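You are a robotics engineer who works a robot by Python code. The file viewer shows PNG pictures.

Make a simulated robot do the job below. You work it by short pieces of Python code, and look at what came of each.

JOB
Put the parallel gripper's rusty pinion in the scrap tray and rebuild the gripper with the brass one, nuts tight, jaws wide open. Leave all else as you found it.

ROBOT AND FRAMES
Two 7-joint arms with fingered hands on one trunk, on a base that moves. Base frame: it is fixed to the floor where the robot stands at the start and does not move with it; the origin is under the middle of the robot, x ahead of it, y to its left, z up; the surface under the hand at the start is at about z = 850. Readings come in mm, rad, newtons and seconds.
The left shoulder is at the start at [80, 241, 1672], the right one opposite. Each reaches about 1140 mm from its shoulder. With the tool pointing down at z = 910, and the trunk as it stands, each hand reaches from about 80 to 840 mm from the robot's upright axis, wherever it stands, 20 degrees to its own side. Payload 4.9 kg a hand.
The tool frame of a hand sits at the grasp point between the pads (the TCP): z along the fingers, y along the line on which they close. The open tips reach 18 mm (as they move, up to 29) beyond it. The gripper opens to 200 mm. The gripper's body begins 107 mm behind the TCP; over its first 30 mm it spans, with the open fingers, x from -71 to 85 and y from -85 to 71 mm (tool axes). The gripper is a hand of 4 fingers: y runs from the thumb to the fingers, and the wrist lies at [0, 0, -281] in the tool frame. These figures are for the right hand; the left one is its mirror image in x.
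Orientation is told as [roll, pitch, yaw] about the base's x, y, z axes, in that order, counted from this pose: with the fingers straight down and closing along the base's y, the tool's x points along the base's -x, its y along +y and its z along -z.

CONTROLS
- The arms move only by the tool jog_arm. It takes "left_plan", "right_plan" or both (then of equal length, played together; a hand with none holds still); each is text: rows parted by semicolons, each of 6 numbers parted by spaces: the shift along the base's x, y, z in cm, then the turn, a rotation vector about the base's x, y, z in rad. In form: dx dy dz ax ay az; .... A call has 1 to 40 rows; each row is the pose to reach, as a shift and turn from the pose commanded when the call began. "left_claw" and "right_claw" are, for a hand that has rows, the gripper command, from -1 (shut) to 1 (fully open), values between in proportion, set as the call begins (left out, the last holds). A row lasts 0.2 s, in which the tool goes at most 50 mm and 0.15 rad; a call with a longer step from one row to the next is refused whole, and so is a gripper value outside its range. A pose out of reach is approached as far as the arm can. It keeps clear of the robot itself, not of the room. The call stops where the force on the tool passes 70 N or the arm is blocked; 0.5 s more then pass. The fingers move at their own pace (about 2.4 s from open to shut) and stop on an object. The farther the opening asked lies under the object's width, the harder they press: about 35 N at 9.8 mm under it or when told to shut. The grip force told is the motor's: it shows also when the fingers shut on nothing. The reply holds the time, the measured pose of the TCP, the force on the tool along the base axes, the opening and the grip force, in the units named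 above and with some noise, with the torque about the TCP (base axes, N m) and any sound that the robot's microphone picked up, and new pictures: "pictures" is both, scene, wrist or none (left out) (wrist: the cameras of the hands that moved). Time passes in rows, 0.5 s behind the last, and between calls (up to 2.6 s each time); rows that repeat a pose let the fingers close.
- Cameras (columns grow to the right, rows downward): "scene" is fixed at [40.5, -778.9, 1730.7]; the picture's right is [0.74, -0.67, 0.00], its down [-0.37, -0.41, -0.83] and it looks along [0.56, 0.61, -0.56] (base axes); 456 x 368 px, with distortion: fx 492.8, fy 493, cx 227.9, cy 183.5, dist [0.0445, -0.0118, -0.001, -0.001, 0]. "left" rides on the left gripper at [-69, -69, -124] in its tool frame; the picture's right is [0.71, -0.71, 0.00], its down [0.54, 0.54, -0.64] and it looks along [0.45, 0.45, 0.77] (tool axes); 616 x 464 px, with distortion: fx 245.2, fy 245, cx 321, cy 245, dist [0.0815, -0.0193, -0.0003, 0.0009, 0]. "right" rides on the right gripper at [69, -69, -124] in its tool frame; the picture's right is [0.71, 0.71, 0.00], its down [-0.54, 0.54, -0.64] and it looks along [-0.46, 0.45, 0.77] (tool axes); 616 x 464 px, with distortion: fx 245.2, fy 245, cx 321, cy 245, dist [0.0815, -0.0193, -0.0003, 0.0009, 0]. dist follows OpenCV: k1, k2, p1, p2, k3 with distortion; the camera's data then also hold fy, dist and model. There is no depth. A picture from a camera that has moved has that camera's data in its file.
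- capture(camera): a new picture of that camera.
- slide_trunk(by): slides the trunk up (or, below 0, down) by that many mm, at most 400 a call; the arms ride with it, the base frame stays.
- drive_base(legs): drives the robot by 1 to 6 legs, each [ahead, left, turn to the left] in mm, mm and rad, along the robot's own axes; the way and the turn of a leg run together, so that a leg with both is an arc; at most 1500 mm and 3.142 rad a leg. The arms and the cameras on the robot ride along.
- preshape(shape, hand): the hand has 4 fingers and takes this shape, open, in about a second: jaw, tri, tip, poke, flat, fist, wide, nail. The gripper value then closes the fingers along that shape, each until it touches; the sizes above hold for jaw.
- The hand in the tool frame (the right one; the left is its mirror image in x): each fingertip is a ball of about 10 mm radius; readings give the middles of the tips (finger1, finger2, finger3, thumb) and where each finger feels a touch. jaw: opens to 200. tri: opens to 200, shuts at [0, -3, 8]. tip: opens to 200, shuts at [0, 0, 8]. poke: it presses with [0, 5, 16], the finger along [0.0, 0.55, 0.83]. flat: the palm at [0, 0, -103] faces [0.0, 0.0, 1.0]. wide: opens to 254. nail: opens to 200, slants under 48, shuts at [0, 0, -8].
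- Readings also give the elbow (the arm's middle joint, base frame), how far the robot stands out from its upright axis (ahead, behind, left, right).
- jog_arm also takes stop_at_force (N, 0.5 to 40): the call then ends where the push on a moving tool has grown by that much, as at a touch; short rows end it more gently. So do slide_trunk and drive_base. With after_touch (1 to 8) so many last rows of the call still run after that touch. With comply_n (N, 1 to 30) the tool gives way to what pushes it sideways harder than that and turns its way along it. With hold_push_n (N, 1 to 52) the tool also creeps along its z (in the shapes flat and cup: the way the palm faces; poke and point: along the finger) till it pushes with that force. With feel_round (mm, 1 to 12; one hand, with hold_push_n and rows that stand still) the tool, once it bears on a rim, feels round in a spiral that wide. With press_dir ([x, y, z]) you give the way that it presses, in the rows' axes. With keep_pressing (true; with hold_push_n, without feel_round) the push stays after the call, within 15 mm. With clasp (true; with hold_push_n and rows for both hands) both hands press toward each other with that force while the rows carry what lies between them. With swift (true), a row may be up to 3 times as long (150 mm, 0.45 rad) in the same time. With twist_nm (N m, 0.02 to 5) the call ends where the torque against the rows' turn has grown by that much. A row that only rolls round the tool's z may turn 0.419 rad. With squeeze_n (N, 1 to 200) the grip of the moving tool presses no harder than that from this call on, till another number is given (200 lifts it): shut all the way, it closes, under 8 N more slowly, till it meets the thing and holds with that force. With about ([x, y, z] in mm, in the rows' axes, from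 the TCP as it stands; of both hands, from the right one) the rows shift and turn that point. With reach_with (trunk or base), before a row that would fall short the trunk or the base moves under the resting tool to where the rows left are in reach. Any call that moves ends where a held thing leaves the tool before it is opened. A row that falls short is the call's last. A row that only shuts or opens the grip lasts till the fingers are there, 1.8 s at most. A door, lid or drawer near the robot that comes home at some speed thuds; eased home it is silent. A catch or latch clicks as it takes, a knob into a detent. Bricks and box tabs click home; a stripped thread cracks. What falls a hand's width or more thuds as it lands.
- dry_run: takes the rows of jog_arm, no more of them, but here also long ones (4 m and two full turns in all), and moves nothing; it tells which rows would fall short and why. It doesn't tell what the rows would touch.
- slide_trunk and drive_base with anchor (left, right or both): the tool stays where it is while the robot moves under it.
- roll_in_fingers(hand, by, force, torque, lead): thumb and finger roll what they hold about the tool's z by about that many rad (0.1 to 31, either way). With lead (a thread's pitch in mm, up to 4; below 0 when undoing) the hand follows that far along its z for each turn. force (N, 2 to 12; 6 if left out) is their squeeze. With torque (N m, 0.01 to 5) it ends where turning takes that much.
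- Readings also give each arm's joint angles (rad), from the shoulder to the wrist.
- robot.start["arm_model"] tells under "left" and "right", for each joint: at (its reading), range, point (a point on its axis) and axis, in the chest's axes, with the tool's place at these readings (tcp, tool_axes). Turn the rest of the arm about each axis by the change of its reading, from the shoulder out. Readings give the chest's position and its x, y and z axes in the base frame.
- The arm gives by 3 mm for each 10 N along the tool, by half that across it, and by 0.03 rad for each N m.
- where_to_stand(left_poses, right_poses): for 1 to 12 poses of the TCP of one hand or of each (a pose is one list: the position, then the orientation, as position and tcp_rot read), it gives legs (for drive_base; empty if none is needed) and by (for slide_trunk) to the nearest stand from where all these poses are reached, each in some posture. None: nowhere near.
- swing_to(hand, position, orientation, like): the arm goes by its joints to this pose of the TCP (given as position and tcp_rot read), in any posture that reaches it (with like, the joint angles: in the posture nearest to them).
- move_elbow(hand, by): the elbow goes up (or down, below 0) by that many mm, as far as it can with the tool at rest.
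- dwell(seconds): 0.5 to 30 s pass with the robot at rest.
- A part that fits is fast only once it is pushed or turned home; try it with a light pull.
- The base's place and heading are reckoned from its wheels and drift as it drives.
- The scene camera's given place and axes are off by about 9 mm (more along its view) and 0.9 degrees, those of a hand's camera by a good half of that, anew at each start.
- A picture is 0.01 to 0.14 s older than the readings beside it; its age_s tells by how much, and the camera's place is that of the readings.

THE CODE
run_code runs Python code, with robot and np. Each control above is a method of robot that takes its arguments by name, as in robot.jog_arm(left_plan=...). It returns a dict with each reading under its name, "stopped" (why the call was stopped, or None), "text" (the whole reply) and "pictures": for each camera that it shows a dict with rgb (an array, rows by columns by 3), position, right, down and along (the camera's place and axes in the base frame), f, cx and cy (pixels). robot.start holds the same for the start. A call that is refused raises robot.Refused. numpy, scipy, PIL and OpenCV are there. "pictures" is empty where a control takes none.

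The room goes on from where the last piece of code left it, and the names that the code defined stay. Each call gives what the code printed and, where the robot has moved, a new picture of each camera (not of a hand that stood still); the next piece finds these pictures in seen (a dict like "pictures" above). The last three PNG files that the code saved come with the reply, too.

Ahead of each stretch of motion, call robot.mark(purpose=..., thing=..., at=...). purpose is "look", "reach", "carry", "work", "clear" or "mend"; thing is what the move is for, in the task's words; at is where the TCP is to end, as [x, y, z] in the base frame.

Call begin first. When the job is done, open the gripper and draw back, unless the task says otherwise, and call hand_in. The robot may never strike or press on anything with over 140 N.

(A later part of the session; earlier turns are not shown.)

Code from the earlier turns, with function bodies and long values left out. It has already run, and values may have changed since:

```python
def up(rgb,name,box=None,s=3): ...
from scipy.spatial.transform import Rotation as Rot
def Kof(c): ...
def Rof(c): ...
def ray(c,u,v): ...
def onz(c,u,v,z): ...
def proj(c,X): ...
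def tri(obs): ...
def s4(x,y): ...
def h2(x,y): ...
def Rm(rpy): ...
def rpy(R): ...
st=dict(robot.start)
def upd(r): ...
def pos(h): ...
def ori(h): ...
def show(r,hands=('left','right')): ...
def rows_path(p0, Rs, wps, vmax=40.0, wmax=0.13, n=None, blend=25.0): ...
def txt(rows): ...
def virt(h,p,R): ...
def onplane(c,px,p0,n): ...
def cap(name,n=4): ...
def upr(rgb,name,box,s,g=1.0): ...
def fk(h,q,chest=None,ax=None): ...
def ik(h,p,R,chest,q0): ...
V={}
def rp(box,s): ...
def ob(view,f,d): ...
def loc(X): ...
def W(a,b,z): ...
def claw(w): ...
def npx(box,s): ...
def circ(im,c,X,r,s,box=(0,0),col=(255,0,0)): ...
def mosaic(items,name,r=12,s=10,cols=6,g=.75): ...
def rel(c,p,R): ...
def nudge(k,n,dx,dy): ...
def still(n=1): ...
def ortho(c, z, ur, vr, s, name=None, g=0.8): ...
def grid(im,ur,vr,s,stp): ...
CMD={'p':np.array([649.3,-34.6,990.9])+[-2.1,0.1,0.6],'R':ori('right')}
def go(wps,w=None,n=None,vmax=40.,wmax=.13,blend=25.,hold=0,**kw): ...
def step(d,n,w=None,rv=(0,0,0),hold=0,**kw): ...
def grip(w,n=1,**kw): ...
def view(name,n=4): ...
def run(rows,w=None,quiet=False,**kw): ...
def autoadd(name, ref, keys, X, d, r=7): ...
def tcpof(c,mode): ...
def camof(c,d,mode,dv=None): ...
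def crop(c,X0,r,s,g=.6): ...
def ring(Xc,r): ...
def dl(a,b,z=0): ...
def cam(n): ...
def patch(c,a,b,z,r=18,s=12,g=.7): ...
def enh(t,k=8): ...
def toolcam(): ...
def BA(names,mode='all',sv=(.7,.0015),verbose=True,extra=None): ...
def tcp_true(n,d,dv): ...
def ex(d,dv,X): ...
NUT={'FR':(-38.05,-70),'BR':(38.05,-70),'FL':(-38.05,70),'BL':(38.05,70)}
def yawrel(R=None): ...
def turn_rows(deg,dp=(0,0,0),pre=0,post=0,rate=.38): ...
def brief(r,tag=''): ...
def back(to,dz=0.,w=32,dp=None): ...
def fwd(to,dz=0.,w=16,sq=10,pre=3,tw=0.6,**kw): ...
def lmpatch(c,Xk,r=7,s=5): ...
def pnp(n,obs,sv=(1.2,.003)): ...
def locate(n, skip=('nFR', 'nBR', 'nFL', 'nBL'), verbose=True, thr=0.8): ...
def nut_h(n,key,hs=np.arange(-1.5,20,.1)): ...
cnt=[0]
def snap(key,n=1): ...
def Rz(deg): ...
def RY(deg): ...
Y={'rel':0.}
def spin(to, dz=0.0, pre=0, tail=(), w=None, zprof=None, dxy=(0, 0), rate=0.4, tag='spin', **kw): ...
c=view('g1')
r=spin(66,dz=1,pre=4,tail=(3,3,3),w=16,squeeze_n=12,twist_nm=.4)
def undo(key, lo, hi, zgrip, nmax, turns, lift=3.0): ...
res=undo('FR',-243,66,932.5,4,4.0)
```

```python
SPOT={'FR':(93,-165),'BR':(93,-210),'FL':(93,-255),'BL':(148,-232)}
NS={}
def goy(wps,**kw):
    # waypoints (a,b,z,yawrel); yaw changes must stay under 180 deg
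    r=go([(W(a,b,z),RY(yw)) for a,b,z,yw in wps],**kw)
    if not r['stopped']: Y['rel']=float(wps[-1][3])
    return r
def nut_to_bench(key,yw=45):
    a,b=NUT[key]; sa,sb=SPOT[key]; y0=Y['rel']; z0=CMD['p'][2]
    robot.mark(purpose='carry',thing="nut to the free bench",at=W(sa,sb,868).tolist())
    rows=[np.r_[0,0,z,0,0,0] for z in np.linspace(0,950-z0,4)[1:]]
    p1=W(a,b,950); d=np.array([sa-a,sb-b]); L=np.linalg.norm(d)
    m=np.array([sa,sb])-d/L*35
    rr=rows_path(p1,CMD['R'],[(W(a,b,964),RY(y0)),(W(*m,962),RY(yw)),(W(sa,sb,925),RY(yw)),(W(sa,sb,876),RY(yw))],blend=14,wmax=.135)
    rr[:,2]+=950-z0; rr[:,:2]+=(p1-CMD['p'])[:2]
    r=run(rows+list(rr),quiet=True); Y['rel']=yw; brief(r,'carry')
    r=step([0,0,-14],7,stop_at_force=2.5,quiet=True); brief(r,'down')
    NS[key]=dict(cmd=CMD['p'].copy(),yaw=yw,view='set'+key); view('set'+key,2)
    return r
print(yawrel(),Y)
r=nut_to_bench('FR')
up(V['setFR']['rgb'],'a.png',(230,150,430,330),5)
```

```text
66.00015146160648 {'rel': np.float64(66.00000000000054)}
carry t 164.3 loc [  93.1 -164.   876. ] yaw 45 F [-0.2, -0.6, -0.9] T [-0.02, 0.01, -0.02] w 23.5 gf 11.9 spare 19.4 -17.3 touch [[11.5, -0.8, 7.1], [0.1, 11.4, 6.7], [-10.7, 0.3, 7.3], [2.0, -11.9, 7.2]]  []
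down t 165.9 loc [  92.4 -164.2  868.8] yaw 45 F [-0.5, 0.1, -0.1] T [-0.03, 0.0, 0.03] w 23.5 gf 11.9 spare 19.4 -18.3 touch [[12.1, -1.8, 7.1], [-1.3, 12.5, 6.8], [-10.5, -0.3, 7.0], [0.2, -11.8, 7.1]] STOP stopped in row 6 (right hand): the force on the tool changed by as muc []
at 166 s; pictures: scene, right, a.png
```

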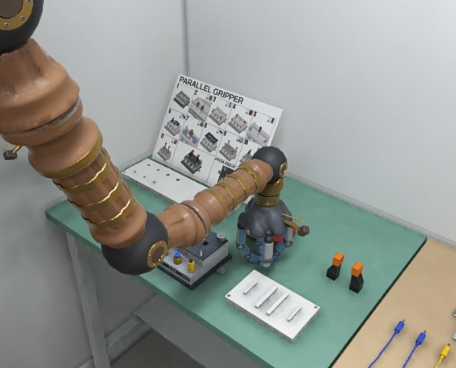

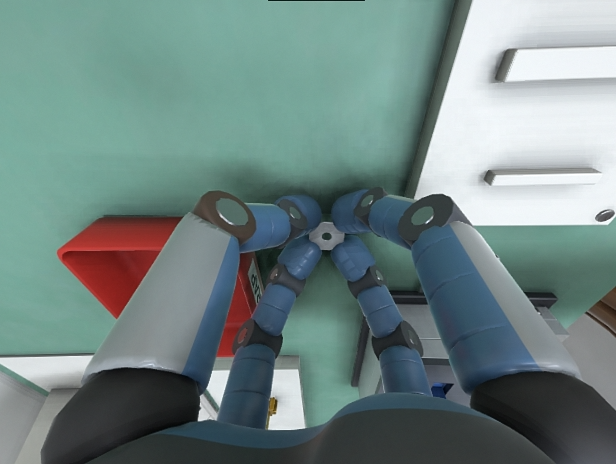

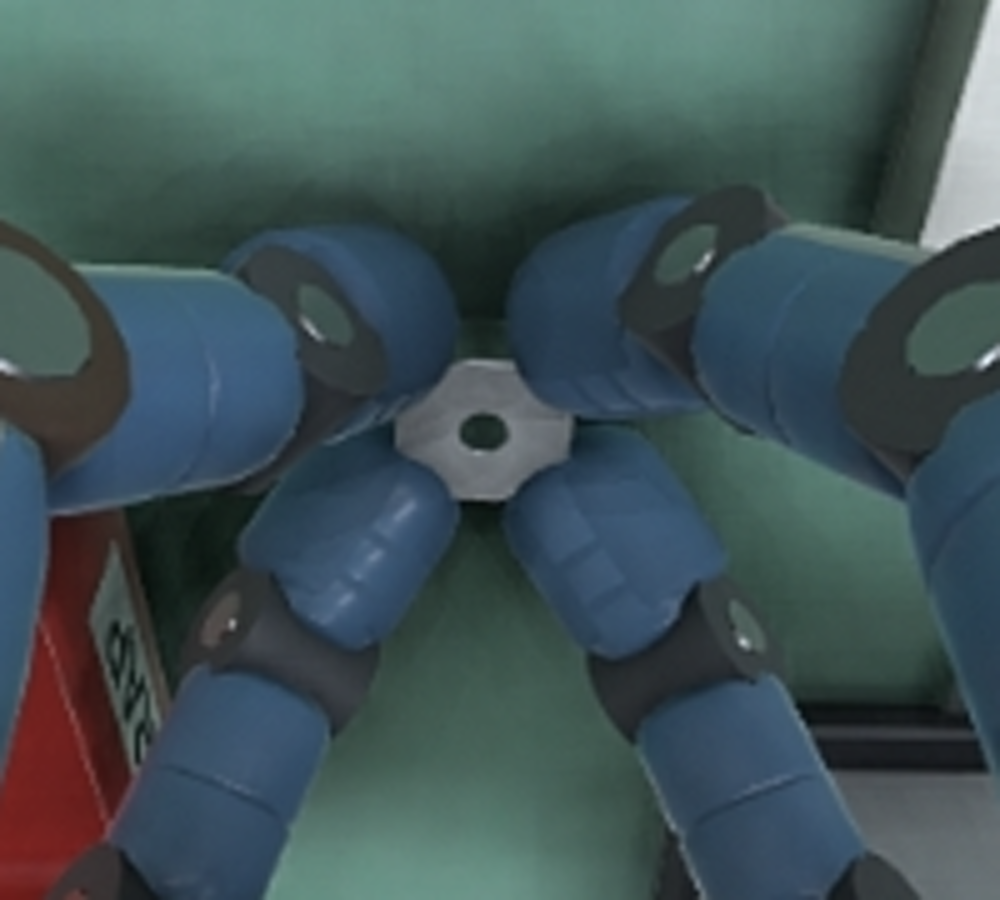

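```python
def leave_nut(key,nxt,yw=-45,z=950):
    sa,sb=SPOT[key]; y0=Y['rel']; z0=CMD['p'][2]
    robot.mark(purpose='clear',thing="nut on the bench",at=W(sa,sb,905).tolist())
    r=run([[0,0,dz,0,0,0] for dz in (0,0,3,14,32)],w=34,quiet=True); brief(r,'up')
    view('left'+key,2)
    return r
def to_nut(nxt,yw=-45,z=948):
    a,b=NUT[nxt]; l=loc(CMD['p']); y0=Y['rel']
    robot.mark(purpose='reach',thing="the next nut (%s)"%nxt,at=W(a,b,930).tolist())
    r=goy([(l[0],l[1],960,y0+(yw-y0)*.3),(a,b,960,yw),(a,b,z,yw)],blend=14,wmax=.135,quiet=True); brief(r,'over')
    return r
def limits(m=2.92):
    q=st['right_joint angles'][6]; return Y['rel']-np.degrees(m-q),Y['rel']+np.degrees(m+q)
leave_nut('FR','BR')
up(V['leftFR']['rgb'],'a.png',(230,120,430,300),4)
to_nut('BR',z=955); print(limits())
c=view('h1'); locate('h1'); up(c['rgb'],'b.png',(130,60,520,340),3)
```

```text
up t 168.0 loc [  92.4 -164.7  901.5] yaw 45 F [0.4, 1.5, 0.3] T [-0.01, 0.01, 0.0] w 33.5 gf 0.0 spare 25.4 -27.7 touch None  []
over t 171.3 loc [ 38.4 -68.1 954.7] yaw -45 F [0.5, -0.5, 0.1] T [-0.02, 0.01, 0.03] w 33.2 gf 0.0 spare 25.4 -26.9 touch None  []
(np.float64(-244.79038316211808), np.float64(89.8169691942827))
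h1 true tcp [ 38.7 -68.5 955.7] read [ 38.4 -68.1 954.7] rpy [0.0017, -0.0015] {'hub': 0.54, 'wpFR': 0.26, 'rpBL': 0.26, 'slotLf': 0.49}
at 171 s; pictures: scene, right, a.png, b.png
```

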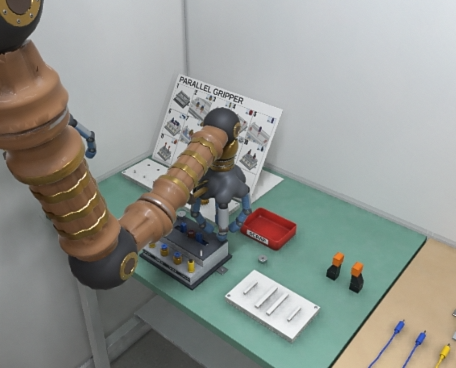

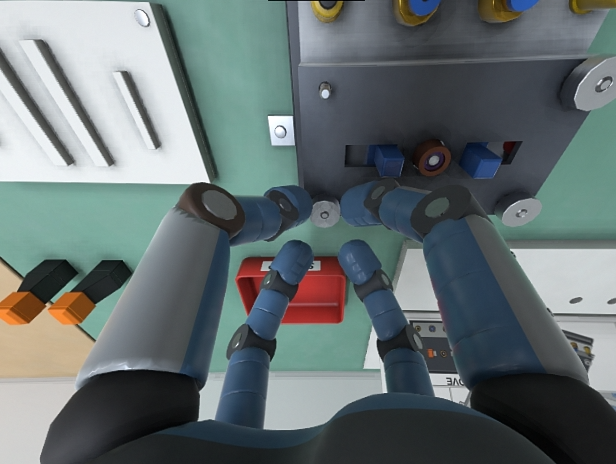

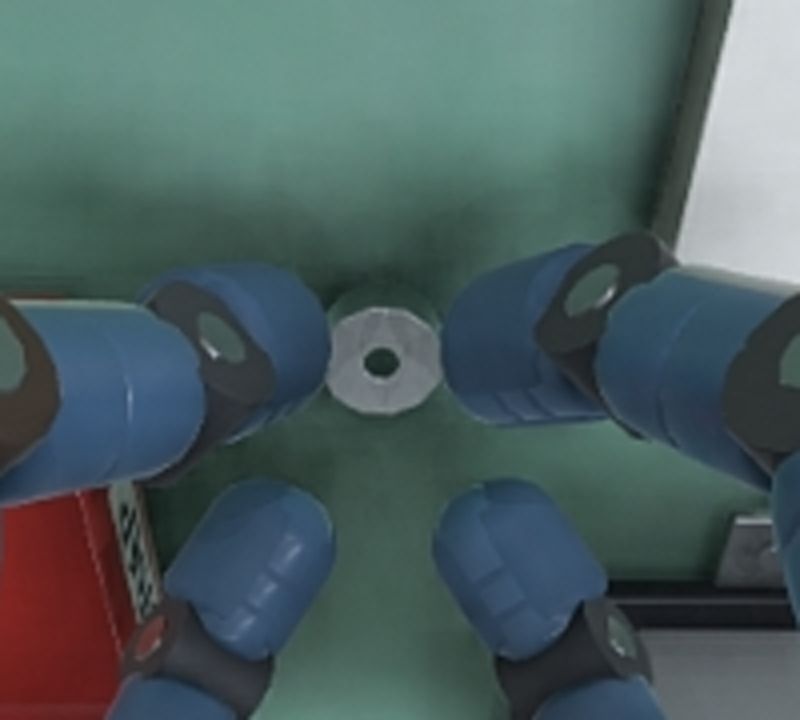

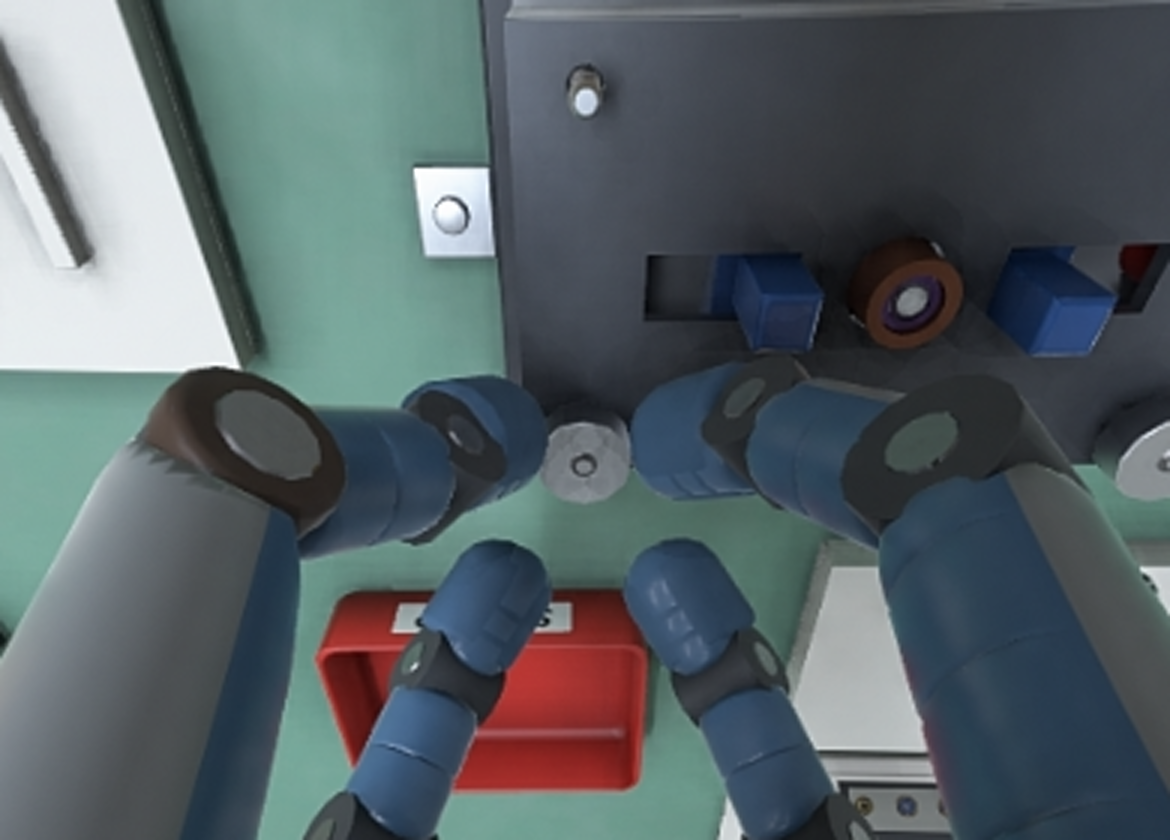

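```python
def undo_full(key,front,nmax=7):
    lo,hi=limits(); lo=np.ceil(lo); hi=np.floor(hi)
    if front:
        while not 22<=lo%90<=68: lo+=1
    per=(hi-lo)/360.; turns=0.; print('range',lo,hi,per)
    z=929.4; h0=CMD['p'][2]
    r=spin(lo,dz=953-h0,tail=np.array([-9,-17,z-953.]),tag='wind')
    robot.mark(purpose='work',thing="undo the nut (%s)"%key,at=W(*NUT[key],934).tolist())
    for i in range(nmax):
        z=max(929.4,928.5+turns); dz=z-CMD['p'][2]; last=turns+per>4.1
        r=spin(hi,dz=dz+per,pre=(dz,)*(5 if i==0 else 3+(dz<-1)),tail=(3,3,3) if last else (),w=14 if i==0 else 16,squeeze_n=22 if i==0 else 12,twist_nm=.9 if i==0 else .4,tag='turn')
        if r['stopped']: return None
        turns+=per; h,p=snap(key); print('     turns %.2f'%turns)
        if last and r['right_mean force'][2]>-1.5: return True
        up_=max(0,935-CMD['p'][2]) if front else 0.
        r=spin(lo,dz=up_,pre=(up_*.6,up_),w=32,twist_nm=.4,tag='back')
        if r['stopped']: return None
    return False
res=undo_full('BR',False); print(res)
up(V['s%d'%cnt[0]]['rgb'],'a.png',(230,150,430,330),5)
```

```text
range -244.0 89.0 0.925
wind t 174.3 loc [ 38.3 -68.5 930.2] cmdz 929.4 yaw -244 q7 2.861 F [0.9, 0.1, 0.5] T [0.0, 0.01, 0.02] w 33.2 gf 0.1  []
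turn t 179.7 loc [ 38.9 -69.4 930.4] cmdz 930.3 yaw 89 q7 -2.883 F [1.3, -2.3, 0.6] T [-0.06, -0.02, 0.0] w 18.0 gf 15.4  []
     s10 tcp [ 38.4 -70.3 930.1] nut up (19.3, 6)
     turns 0.93
back t 184.8 loc [ 39.1 -69.4 930.5] cmdz 930.3 yaw -244 q7 2.864 F [-1.4, 0.1, 0.3] T [-0.02, -0.03, 0.03] w 32.3 gf 0.0  []
turn t 189.8 loc [ 38.1 -70.4 930.3] cmdz 930.3 yaw 89 q7 -2.885 F [0.7, -1.3, 0.5] T [0.02, -0.01, 0.01] w 23.2 gf 8.2  []
     s11 tcp [ 38.3 -70.3 930.1] nut up (1.9, 23)
     turns 1.85
back t 194.7 loc [ 38.3 -70.3 930.5] cmdz 930.3 yaw -244 q7 2.862 F [-0.3, -0.7, -0.8] T [0.01, 0.02, 0.01] w 33.1 gf 0.2  []
turn t 199.6 loc [ 37.7 -70.1 930.5] cmdz 931.3 yaw 89 q7 -2.892 F [-1.5, 0.2, -0.6] T [0.01, 0.02, -0.06] w 24.3 gf 12.0  []
     s12 tcp [ 37.8 -70.  930.4] nut up (2.9, 22)
     turns 2.78
back t 204.4 loc [ 36.  -68.  931.9] cmdz 931.3 yaw -244 q7 2.868 F [-0.7, -0.3, -1.4] T [0.02, -0.01, -0.01] w 31.9 gf 0.1  []
turn t 209.4 loc [ 37.9 -69.1 931.9] cmdz 932.2 yaw 89 q7 -2.878 F [1.5, -1.3, -0.5] T [-0.03, -0.01, -0.04] w 23.1 gf 12.0  []
     s13 tcp [ 38.2 -69.7 931.6] nut up (3.4, 20)
     turns 3.70
back t 214.2 loc [ 37.6 -69.6 931.6] cmdz 932.2 yaw -244 q7 2.871 F [-0.3, -0.6, 0.1] T [0.0, 0.03, 0.02] w 31.4 gf 0.1  []
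turn t 219.6 loc [ 37.7 -69.1 936.2] cmdz 936.1 yaw 89 q7 -2.882 F [0.02, 0.01, -0.19] T [0.0, 0.01, -0.02] w 22.7 gf 8.3  []
     s14 tcp [ 38.3 -69.4 936.3] nut up (8.4, 23)
     turns 4.62
True
at 220 s; pictures: scene, right, a.png
```

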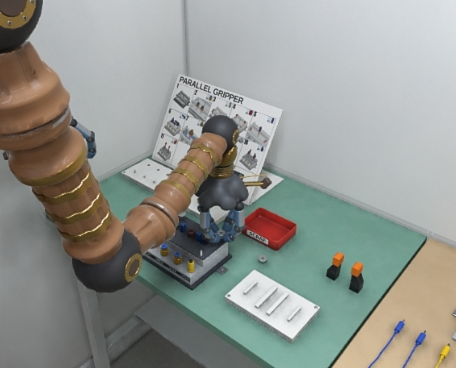

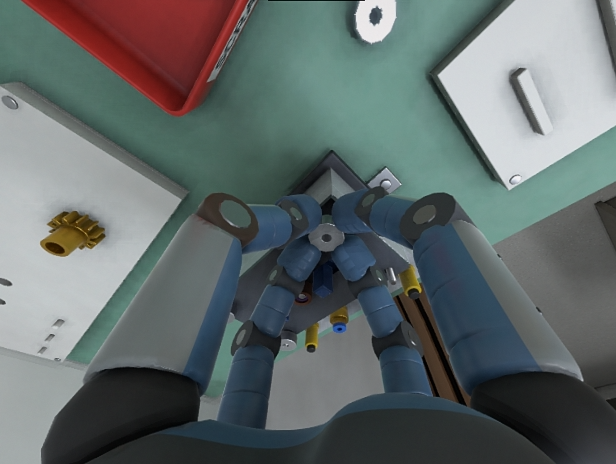

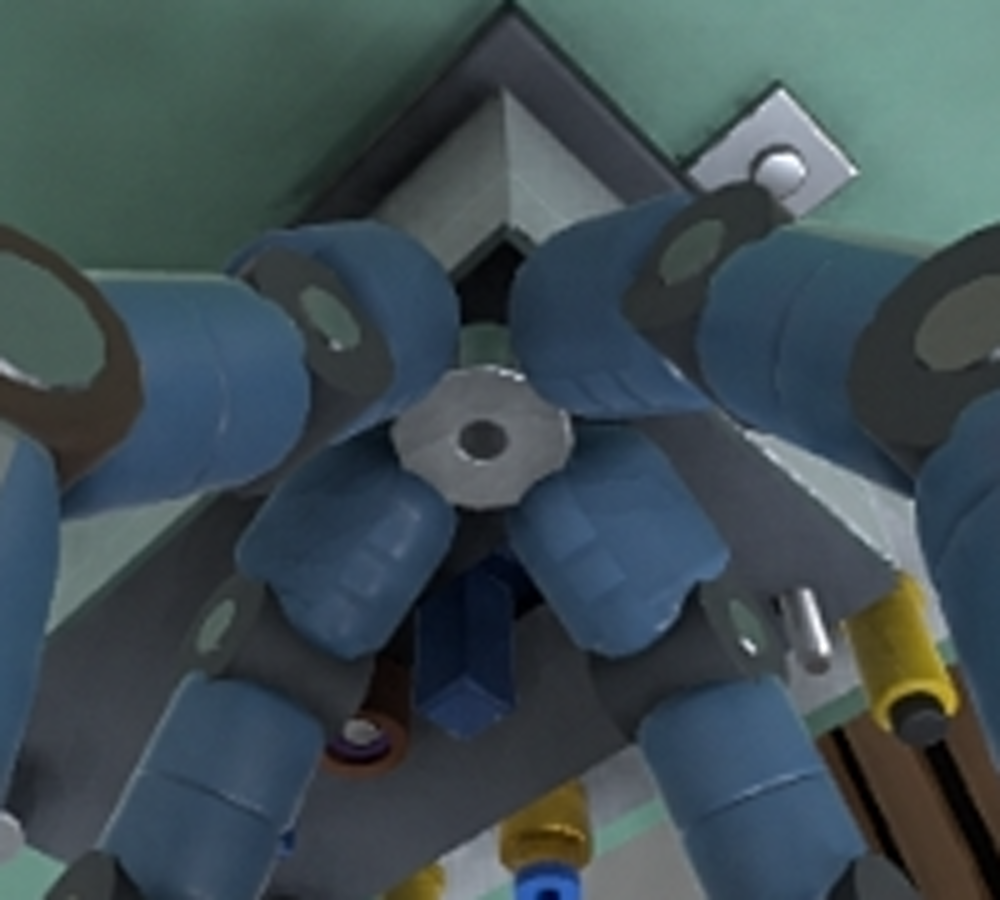

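```python
up(V['s10']['rgb'],'c.png',(230,150,430,330),4)
r=nut_to_bench('BR')
if r['stopped']:
    leave_nut('BR','BL')
    up(V['leftBR']['rgb'],'a.png',(230,120,430,300),4)
    to_nut('BL',z=955); print(limits())
    c=view('h2'); locate('h2'); up(c['rgb'],'b.png',(130,60,520,340),3)
```

```text
carry t 222.9 loc [  92.9 -210.8  874.6] yaw 45 F [0.2, -0.1, 1.0] T [0.03, -0.03, 0.02] w 22.2 gf 8.3 spare 19.4 -18.7 touch [[12.4, -1.1, 6.9], [-1.5, 12.0, 7.0], [-12.1, 2.5, 7.1], [0.7, -10.7, 7.1]]  []
down t 224.3 loc [  92.8 -210.6  867.2] yaw 45 F [-1.0, -0.2, -0.2] T [0.0, 0.0, 0.03] w 22.4 gf 8.5 spare 19.4 -18.7 touch [[12.3, -1.1, 6.8], [-1.3, 11.5, 7.0], [-11.2, 2.2, 7.3], [0.0, -11.7, 8.2]] STOP stopped in row 5 (right hand): the force on the tool changed by as muc []
up t 226.6 loc [  92.9 -209.8  903.2] yaw 45 F [0.3, -0.6, 0.0] T [0.0, -0.01, 0.01] w 33.1 gf 0.1 spare 25.9 -26.2 touch None  []
over t 229.8 loc [ 37.9  71.4 958.1] yaw -45 F [-0.2, -0.6, -0.1] T [0.02, 0.03, -0.02] w 33.1 gf 0.1 spare 25.9 -26.2 touch None  []
(np.float64(-230.52373406336056), np.float64(104.08361829304019))
h2 true tcp [ 37.3  69.9 958.6] read [ 37.9  71.4 958.1] rpy [-0.0039, -0.0038] {'hub': 1.47, 'wpscr': 0.42, 'tabL': 0.23, 'chBR': 0.81, 'rpBL': 0.31, 'slotLf': 0.31, 'slotRf': 2.6}
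at 230 s; pictures: scene, right, c.png, a.png, b.png
```

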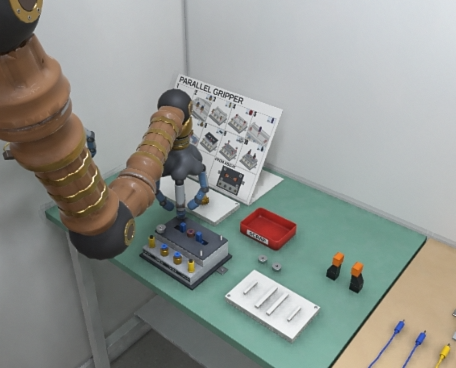

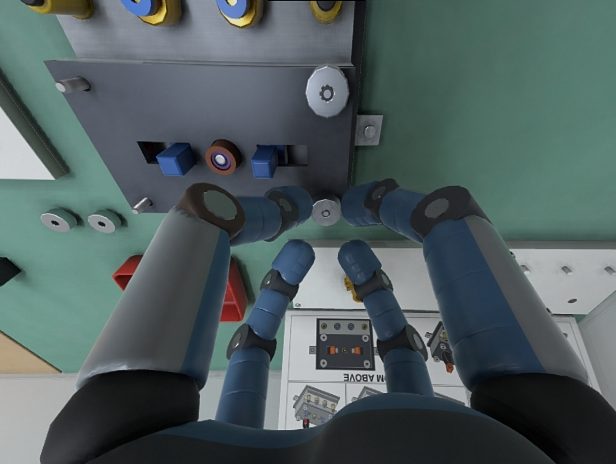

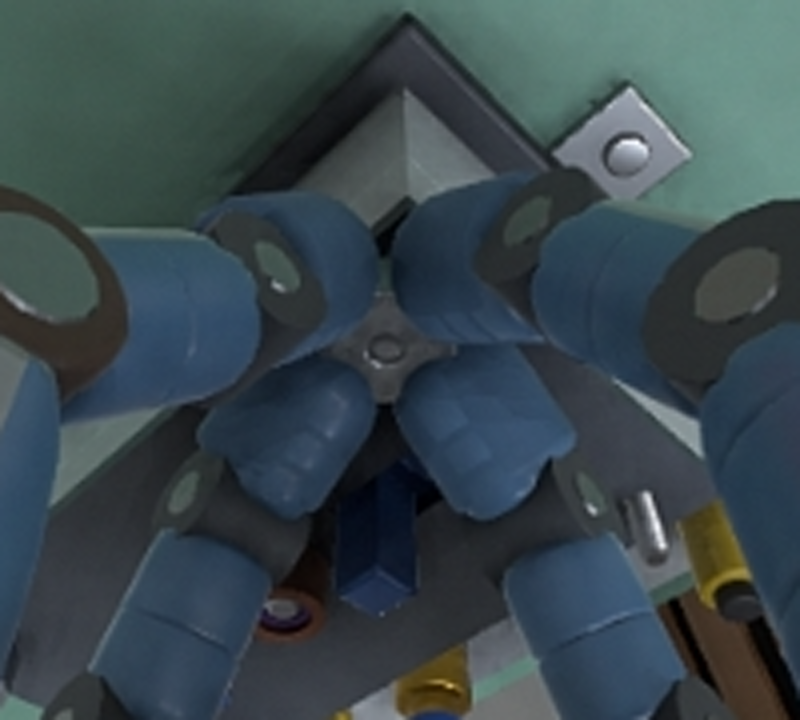

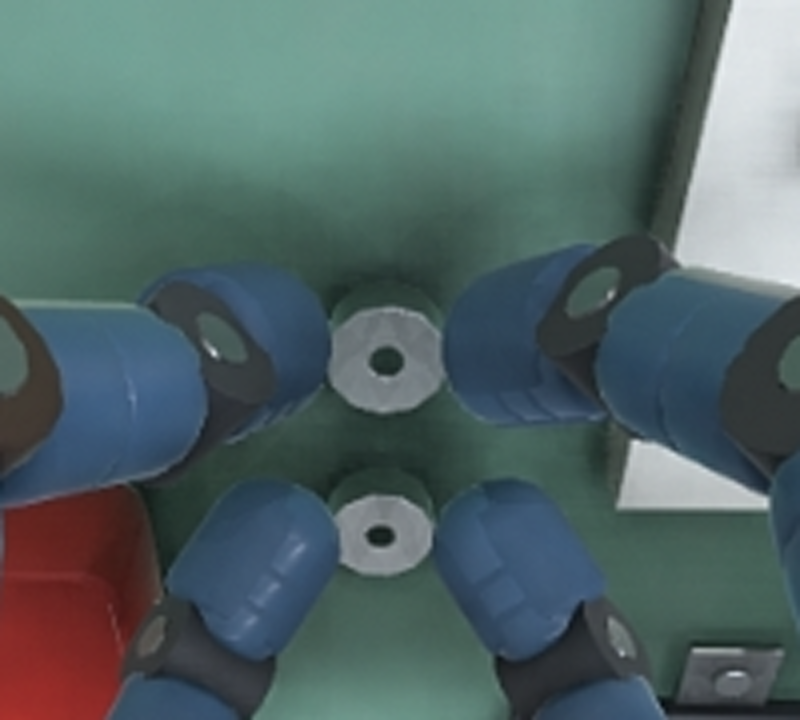

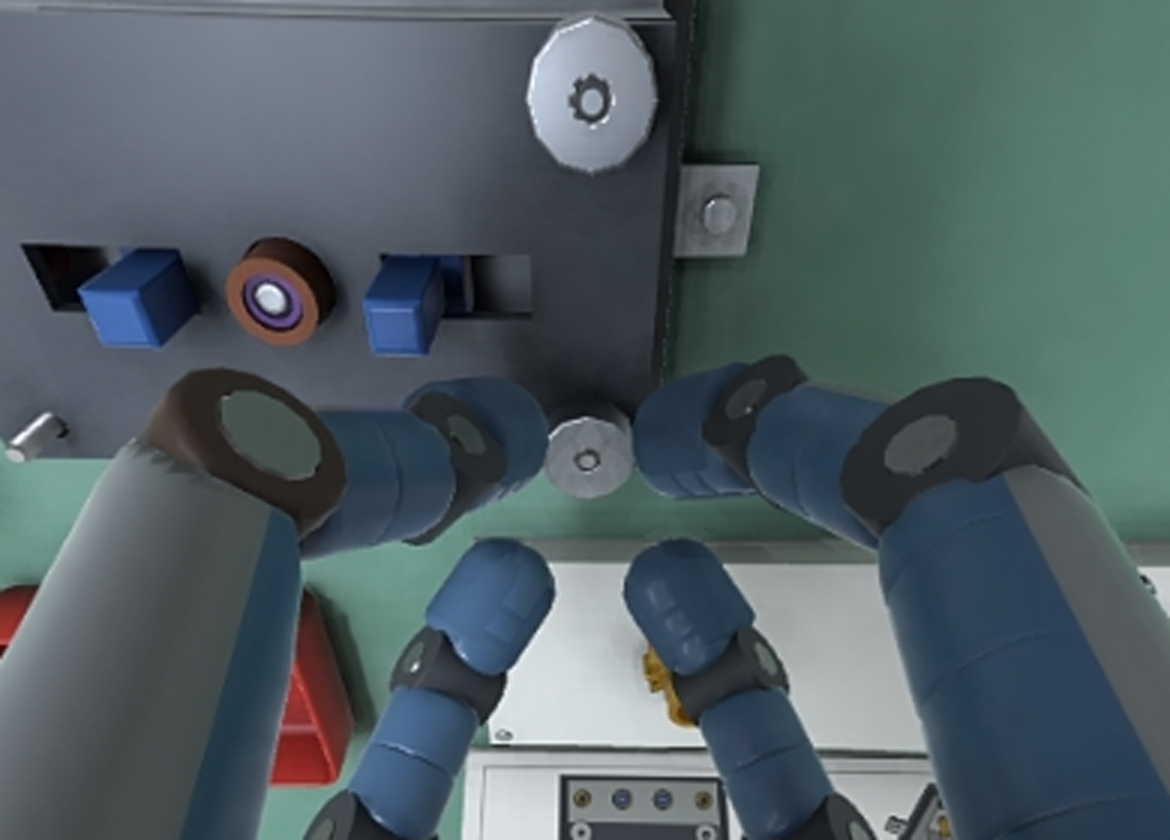

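```python
CMD['p'][2]+=3.5
def undo_full(key,front,nmax=7):
    lo,hi=limits(2.96); lo=np.ceil(lo); hi=np.floor(hi)
    if front:
        while not 22<=lo%90<=68: lo+=1
    per=(hi-lo)/360.; turns=0.; print('range',lo,hi,per)
    z=929.1; h0=CMD['p'][2]
    r=spin(lo,dz=953-h0,tail=np.array([-9,-17,z-953.]),tag='wind')
    robot.mark(purpose='work',thing="undo the nut (%s)"%key,at=W(*NUT[key],934).tolist())
    for i in range(nmax):
        z=max(929.1,928.5+turns); dz=z-CMD['p'][2]; last=turns+per>4.1
        r=spin(hi,dz=dz+per,pre=(dz,)*(4 if i==0 else 3+(dz<-1)),tail=(3,3,3) if last else (),w=16,squeeze_n=14 if i==0 else 12,twist_nm=.9 if i==0 else .4,tag='turn')
        if r['stopped']: return None
        turns+=per; h,p=snap(key); print('     turns %.2f'%turns)
        if last and r['right_mean force'][2]>-1.5: return True
        if i==1 and not .9<h<2.8: return 'check'
        up_=max(0,935-CMD['p'][2]) if front else 0.
        r=spin(lo,dz=up_,pre=(up_*.6,up_),w=32,twist_nm=.4,tag='back')
        if r['stopped']: return None
    return False
res=undo_full('BL',False); print(res)
up(V['s%d'%cnt[0]]['rgb'],'a.png',(230,150,430,330),5)
```

```text
range -232.0 106.0 0.9388888888888889
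wind t 232.8 loc [ 38.7  72.3 927.5] cmdz 929.1 yaw -232 q7 2.845 F [0.3, -0.1, 2.6] T [-0.04, 0.04, -0.01] w 33.1 gf 0.1  []
turn t 237.9 loc [ 38.8  71.5 928.8] cmdz 930.0 yaw 106 q7 -2.887 F [5.0, 1.4, -0.1] T [-0.02, -0.01, -0.01] w 22.5 gf 14.0  []
few landmarks ['wpFR']
     s15 tcp [ 38.6  70.4 929.4] nut up (1.4, 3)
     turns 0.94
back t 244.0 loc [ 38.2  70.9 928.8] cmdz 930.0 yaw -232 q7 2.85 F [0.1, 0.1, 0.5] T [0.01, 0.02, -0.01] w 32.6 gf 0.0  []
turn t 249.0 loc [ 38.1  71.9 929. ] cmdz 930.4 yaw 106 q7 -2.89 F [-0.8, -1.3, 0.5] T [0.01, 0.01, -0.04] w 24.8 gf 11.7  []
few landmarks ['wpFR']
     s16 tcp [ 37.9  70.3 929.3] nut up (2.6, 14)
     turns 1.88
back t 253.9 loc [ 38.   71.4 929.8] cmdz 930.4 yaw -232 q7 2.845 F [1.0, -0.8, 0.2] T [0.01, -0.03, -0.01] w 32.5 gf 0.1  []
turn t 258.9 loc [ 37.9  71.5 929.8] cmdz 931.3 yaw 106 q7 -2.876 F [-2.4, -0.7, -1.5] T [-0.05, 0.05, -0.01] w 23.9 gf 12.3  []
few landmarks ['wpFR']
     s17 tcp [ 37.8  70.4 930.4] nut up (2.9, 11)
     turns 2.82
back t 263.7 loc [ 37.8  70.2 928.8] cmdz 931.3 yaw -232 q7 2.845 F [0.6, 0.1, 0.3] T [-0.05, 0.03, -0.01] w 32.9 gf 0.1  []
turn t 268.6 loc [ 37.9  70.4 928.8] cmdz 932.3 yaw 106 q7 -2.876 F [1.7, 1.8, -0.2] T [0.04, 0.05, -0.01] w 22.7 gf 11.7  []
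few landmarks ['wpFR']
     s18 tcp [ 37.8  70.2 930.5] nut up (4.2, 13)
     turns 3.76
back t 273.5 loc [ 37.5  72.6 931.5] cmdz 932.3 yaw -232 q7 2.85 F [-0.9, 0.9, 0.0] T [0.0, 0.0, -0.01] w 31.5 gf 0.0  []
turn t 278.9 loc [ 38.   71.6 934.6] cmdz 936.2 yaw 106 q7 -2.869 F [0.47, -0.47, -0.38] T [0.01, -0.01, 0.01] w 21.9 gf 8.8  []
few landmarks ['wpFR']
     s19 tcp [ 37.9  70.4 935.4] nut up (8.4, 12)
     turns 4.69
True
at 279 s; pictures: scene, right, a.png
```

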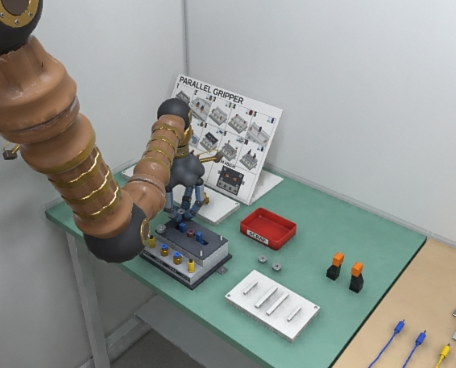

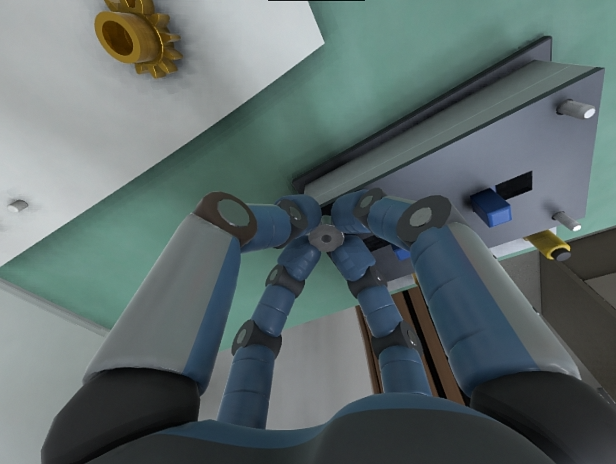

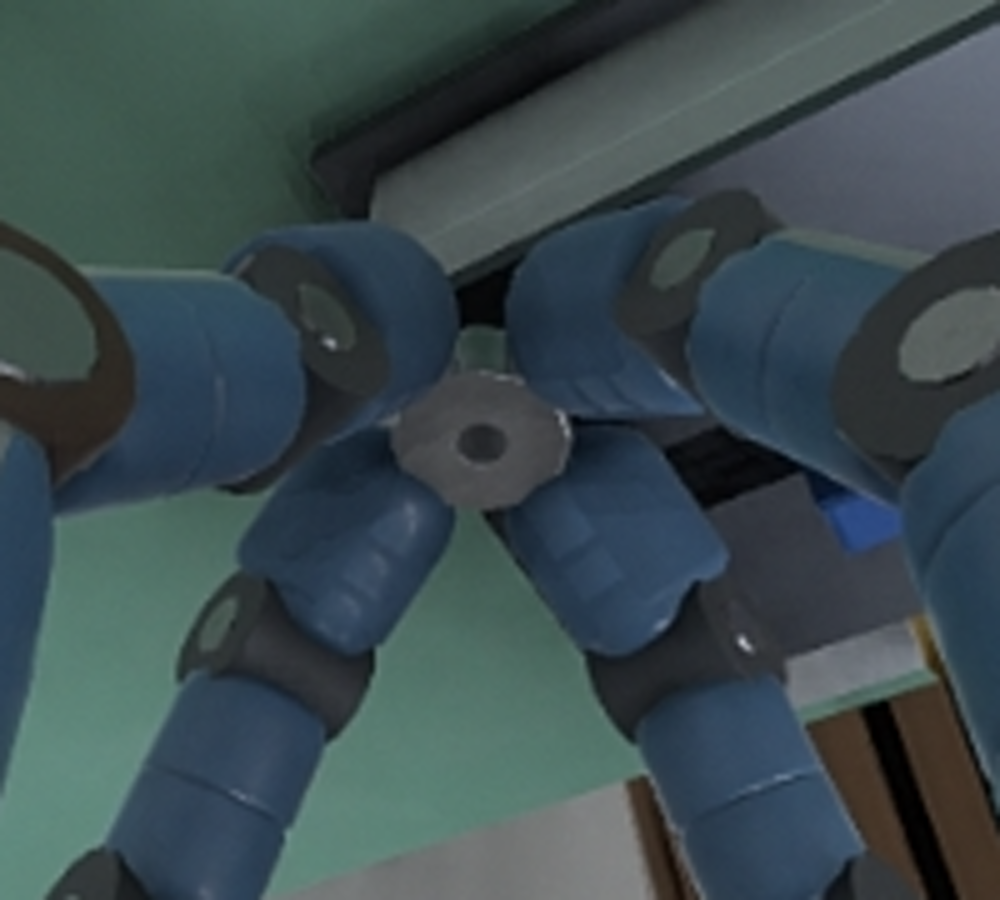

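```python
CMD['p'][2]-=1.0
r=nut_to_bench('BL')
if r['stopped']:
    r=leave_nut('BL','FL'); e1=pos('right')[2]-CMD['p'][2]; e1b=tcpof(V['leftBL'],'cam')[0][2]-CMD['p'][2]
    up(V['leftBL']['rgb'],'a.png',(200,120,460,320),4)
    CMD['p'][2]+=(e1+e1b)/2; print('z resync',e1,e1b)
    to_nut('FL',z=955); print(limits())
    c=view('h3'); locate('h3'); up(c['rgb'],'b.png',(130,60,520,340),3)
```

```text
carry t 282.6 loc [ 148.1 -232.2  875.1] yaw 45 F [-0.8, -0.2, 0.1] T [-0.05, 0.01, 0.01] w 23.0 gf 8.1 spare 17.6 -19.0 touch [[11.2, -1.4, 7.1], [-2.4, 11.9, 6.4], [-11.1, 0.1, 7.5], [1.3, -12.5, 7.0]]  []
down t 284.1 loc [ 148.  -230.1  867.7] yaw 45 F [-0.3, -1.0, -0.9] T [0.02, 0.03, 0.02] w 23.4 gf 8.1 spare 17.6 -18.0 touch [[11.5, -1.5, 6.6], [-1.9, 11.6, 7.4], [-12.4, 0.9, 7.0], [0.7, -11.5, 6.8]] STOP stopped in row 5 (right hand): the force on the tool changed by as muc []
up t 286.4 loc [ 146.3 -230.1  900.4] yaw 45 F [-0.6, 1.0, 0.7] T [-0.01, 0.0, 0.02] w 34.0 gf 0.1 spare 25.8 -26.9 touch None  []
z resync 0.7157894736841399 0.7622474083677844
over t 289.9 loc [-39.6  72.4 956.7] yaw -45 F [-0.7, -1.2, -0.4] T [0.02, 0.02, -0.02] w 34.0 gf 0.1 spare 25.8 -26.9 touch None  []
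(np.float64(-226.62762105647096), np.float64(107.9797312999298))
h3 true tcp [-37.2  71.9 956. ] read [-39.6  72.4 956.7] rpy [-0.0008, 0.0005] {'stepFL': 0.21, 'wpscr': 0.14, 'chBR': 0.23, 'rpBL': 0.2}
at 290 s; pictures: scene, right, a.png, b.png
```

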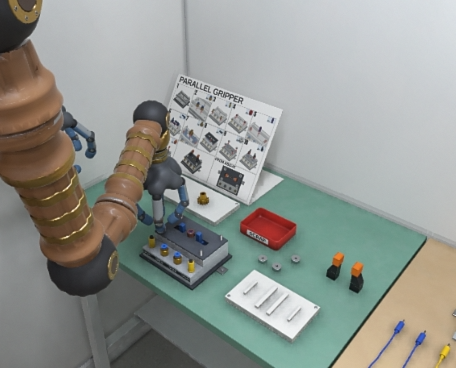

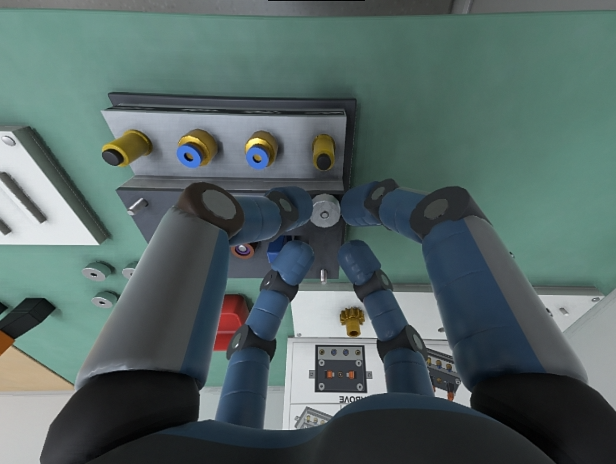

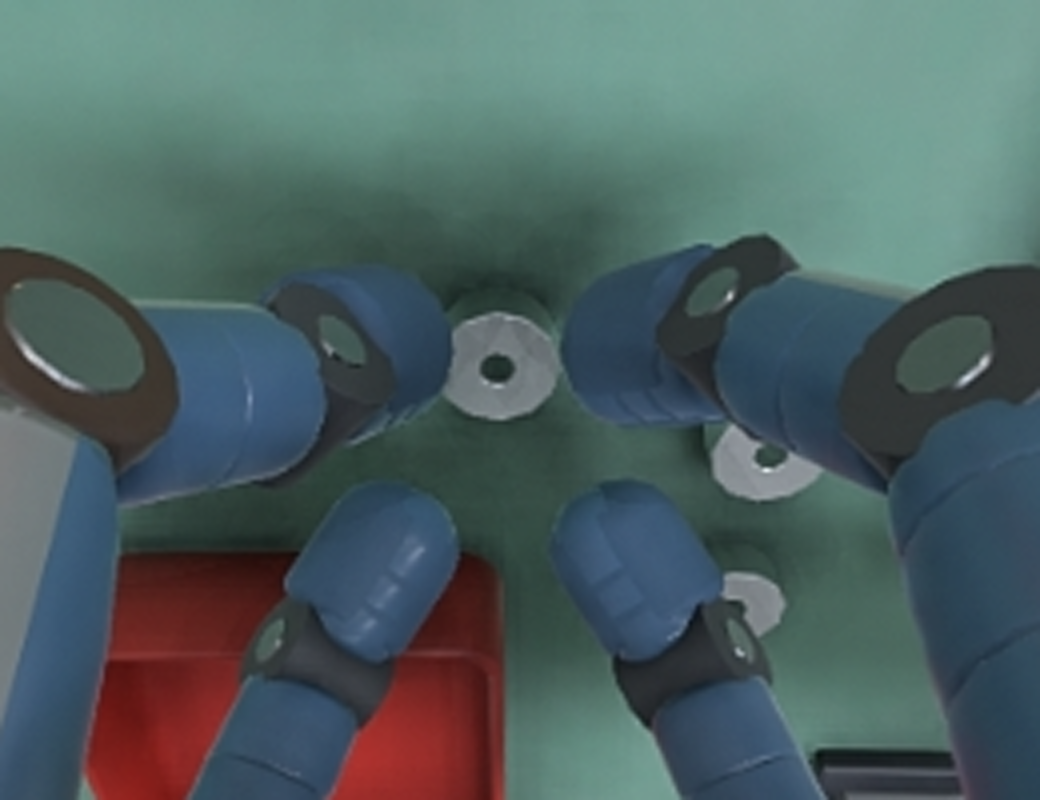

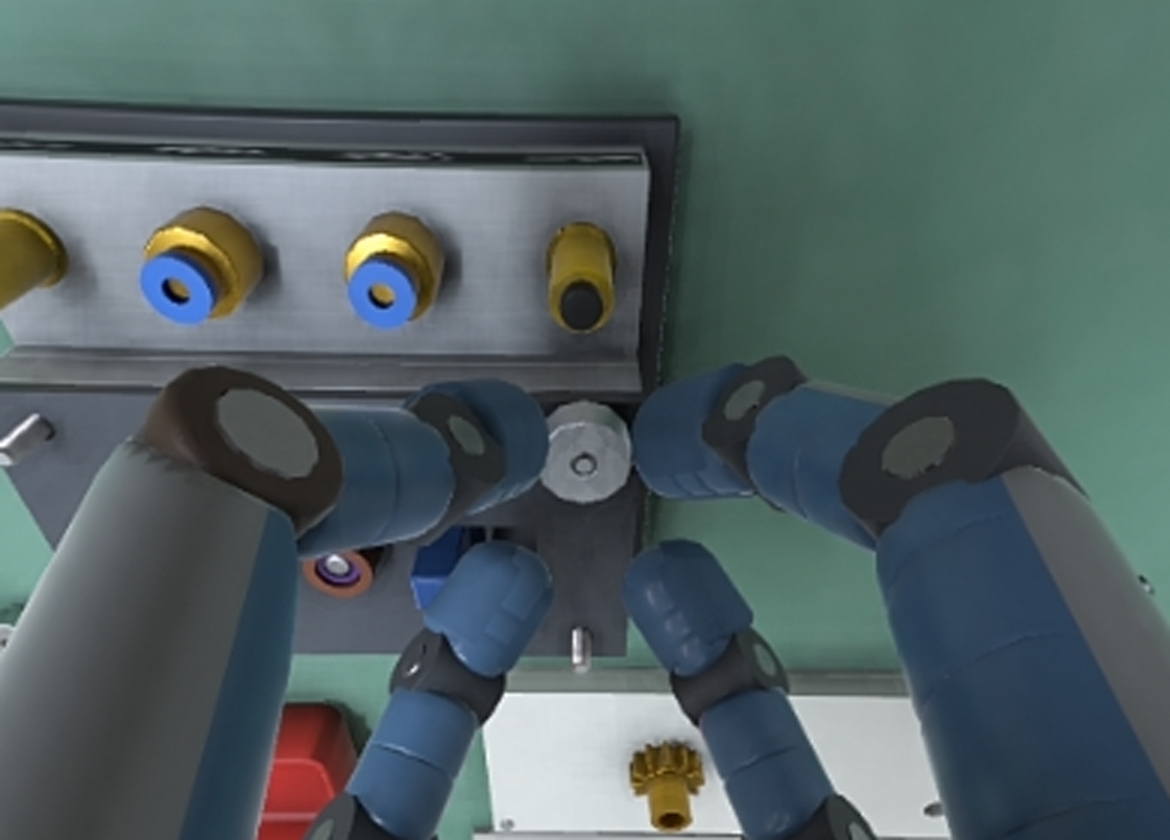

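```python
CMD['p'][2]+=.6
def undo_full(key,front,nmax=7,dxy=(0,0)):
    lo,hi=limits(2.96); lo=np.ceil(lo); hi=np.floor(hi)
    if front:
        while not 22<=lo%90<=68: lo+=1
    per=(hi-lo)/360.; turns=0.; print('range',lo,hi,per)
    z=z00=929.6; h0=CMD['p'][2]
    r=spin(lo,dz=953-h0,tail=np.array([-9,-17,z-953.]),tag='wind',dxy=dxy)
    robot.mark(purpose='work',thing="undo the nut (%s)"%key,at=W(*NUT[key],934).tolist())
    for i in range(nmax):
        z=max(z00,928.9+turns); dz=z-CMD['p'][2]; last=turns+per>4.1
        r=spin(hi,dz=dz+per,pre=(dz,)*(4 if i==0 else 3+(dz<-1)),tail=(3,3,3) if last else (),w=16,squeeze_n=14 if i==0 else 12,twist_nm=.5 if i==0 else .3,tag='turn')
        if r['stopped']: return None
        turns+=per; h,p=snap(key); print('     turns %.2f'%turns)
        if last and r['right_mean force'][2]>-1.5: return True
        up_=max(0,935.5-CMD['p'][2]) if front else 0.
        r=spin(lo,dz=up_,pre=(0,up_*.6,up_),w=31,twist_nm=.3,tag='back')
        if r['stopped']: return None
    return False
res=undo_full('FL',True,dxy=(0,-1)); print(res)
up(V['s%d'%cnt[0]]['rgb'],'a.png',(230,150,430,330),5)
```

```text
range -228.0 110.0 0.9388888888888889
wind t 292.9 loc [-37.   71.6 931.8] cmdz 929.6 yaw -228 q7 2.936 F [-0.1, 0.5, 3.9] T [-0.13, -0.14, -0.04] w 34.1 gf 0.1  []
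turn t 298.4 loc [-38.1  70.7 928.9] cmdz 930.5 yaw 110 q7 -2.939 F [-1.3, 0.4, -1.4] T [-0.01, 0.01, -0.02] w 23.0 gf 14.2  []
     s20 tcp [-39.1  68.6 930.6] nut up (0.2, 3)
     turns 0.94
back t 303.5 loc [-37.9  69.3 936.1] cmdz 935.5 yaw -228 q7 2.939 F [0.0, -0.2, 0.9] T [-0.01, 0.01, -0.02] w 32.4 gf 0.1  []
turn t 308.1 loc [-38.2  70.3 929.2] cmdz 930.8 yaw 110 q7 -2.932 F [-2.0, 0.6, -0.2] T [-0.02, 0.03, -0.02] w 24.1 gf 8.7  []
     s21 tcp [-38.2  68.4 931.6] nut up (1.6, 4)
     turns 1.88
back t 313.3 loc [-38.6  70.  934.6] cmdz 935.5 yaw -228 q7 2.925 F [0.1, 0.6, -0.5] T [-0.02, 0.0, -0.03] w 31.3 gf 0.0  []
turn t 318.0 loc [-37.9  70.2 930.8] cmdz 931.7 yaw 110 q7 -2.936 F [1.2, -2.0, 0.0] T [-0.04, 0.0, -0.04] w 22.5 gf 12.1  []
     s22 tcp [-38.5  68.4 932.3] nut up (4.5, 4)
     turns 2.82
back t 323.4 loc [-38.6  69.6 933.6] cmdz 935.5 yaw -228 q7 2.927 F [0.1, 0.0, -0.5] T [-0.02, -0.02, 0.0] w 31.9 gf 0.1  []
turn t 328.0 loc [-39.7  70.5 931.3] cmdz 932.7 yaw 110 q7 -2.944 F [-1.6, -0.5, 0.3] T [0.04, 0.04, -0.05] w 23.3 gf 12.0  []
     s23 tcp [-39.3  68.2 932.3] nut up (3.6, 3)
     turns 3.76
back t 333.1 loc [-38.8  70.  935.1] cmdz 935.5 yaw -228 q7 2.936 F [-0.4, -0.4, -0.1] T [0.02, 0.02, 0.0] w 31.3 gf 0.0  []
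turn t 338.2 loc [-38.2  70.5 937.2] cmdz 936.6 yaw 110 q7 -2.937 F [0.25, -0.31, -0.28] T [-0.03, 0.04, 0.0] w 24.2 gf 8.3  []
     s24 tcp [-39.   69.1 938. ] nut up (8.4, 4)
     turns 4.69
True
at 338 s; pictures: scene, right, a.png
```

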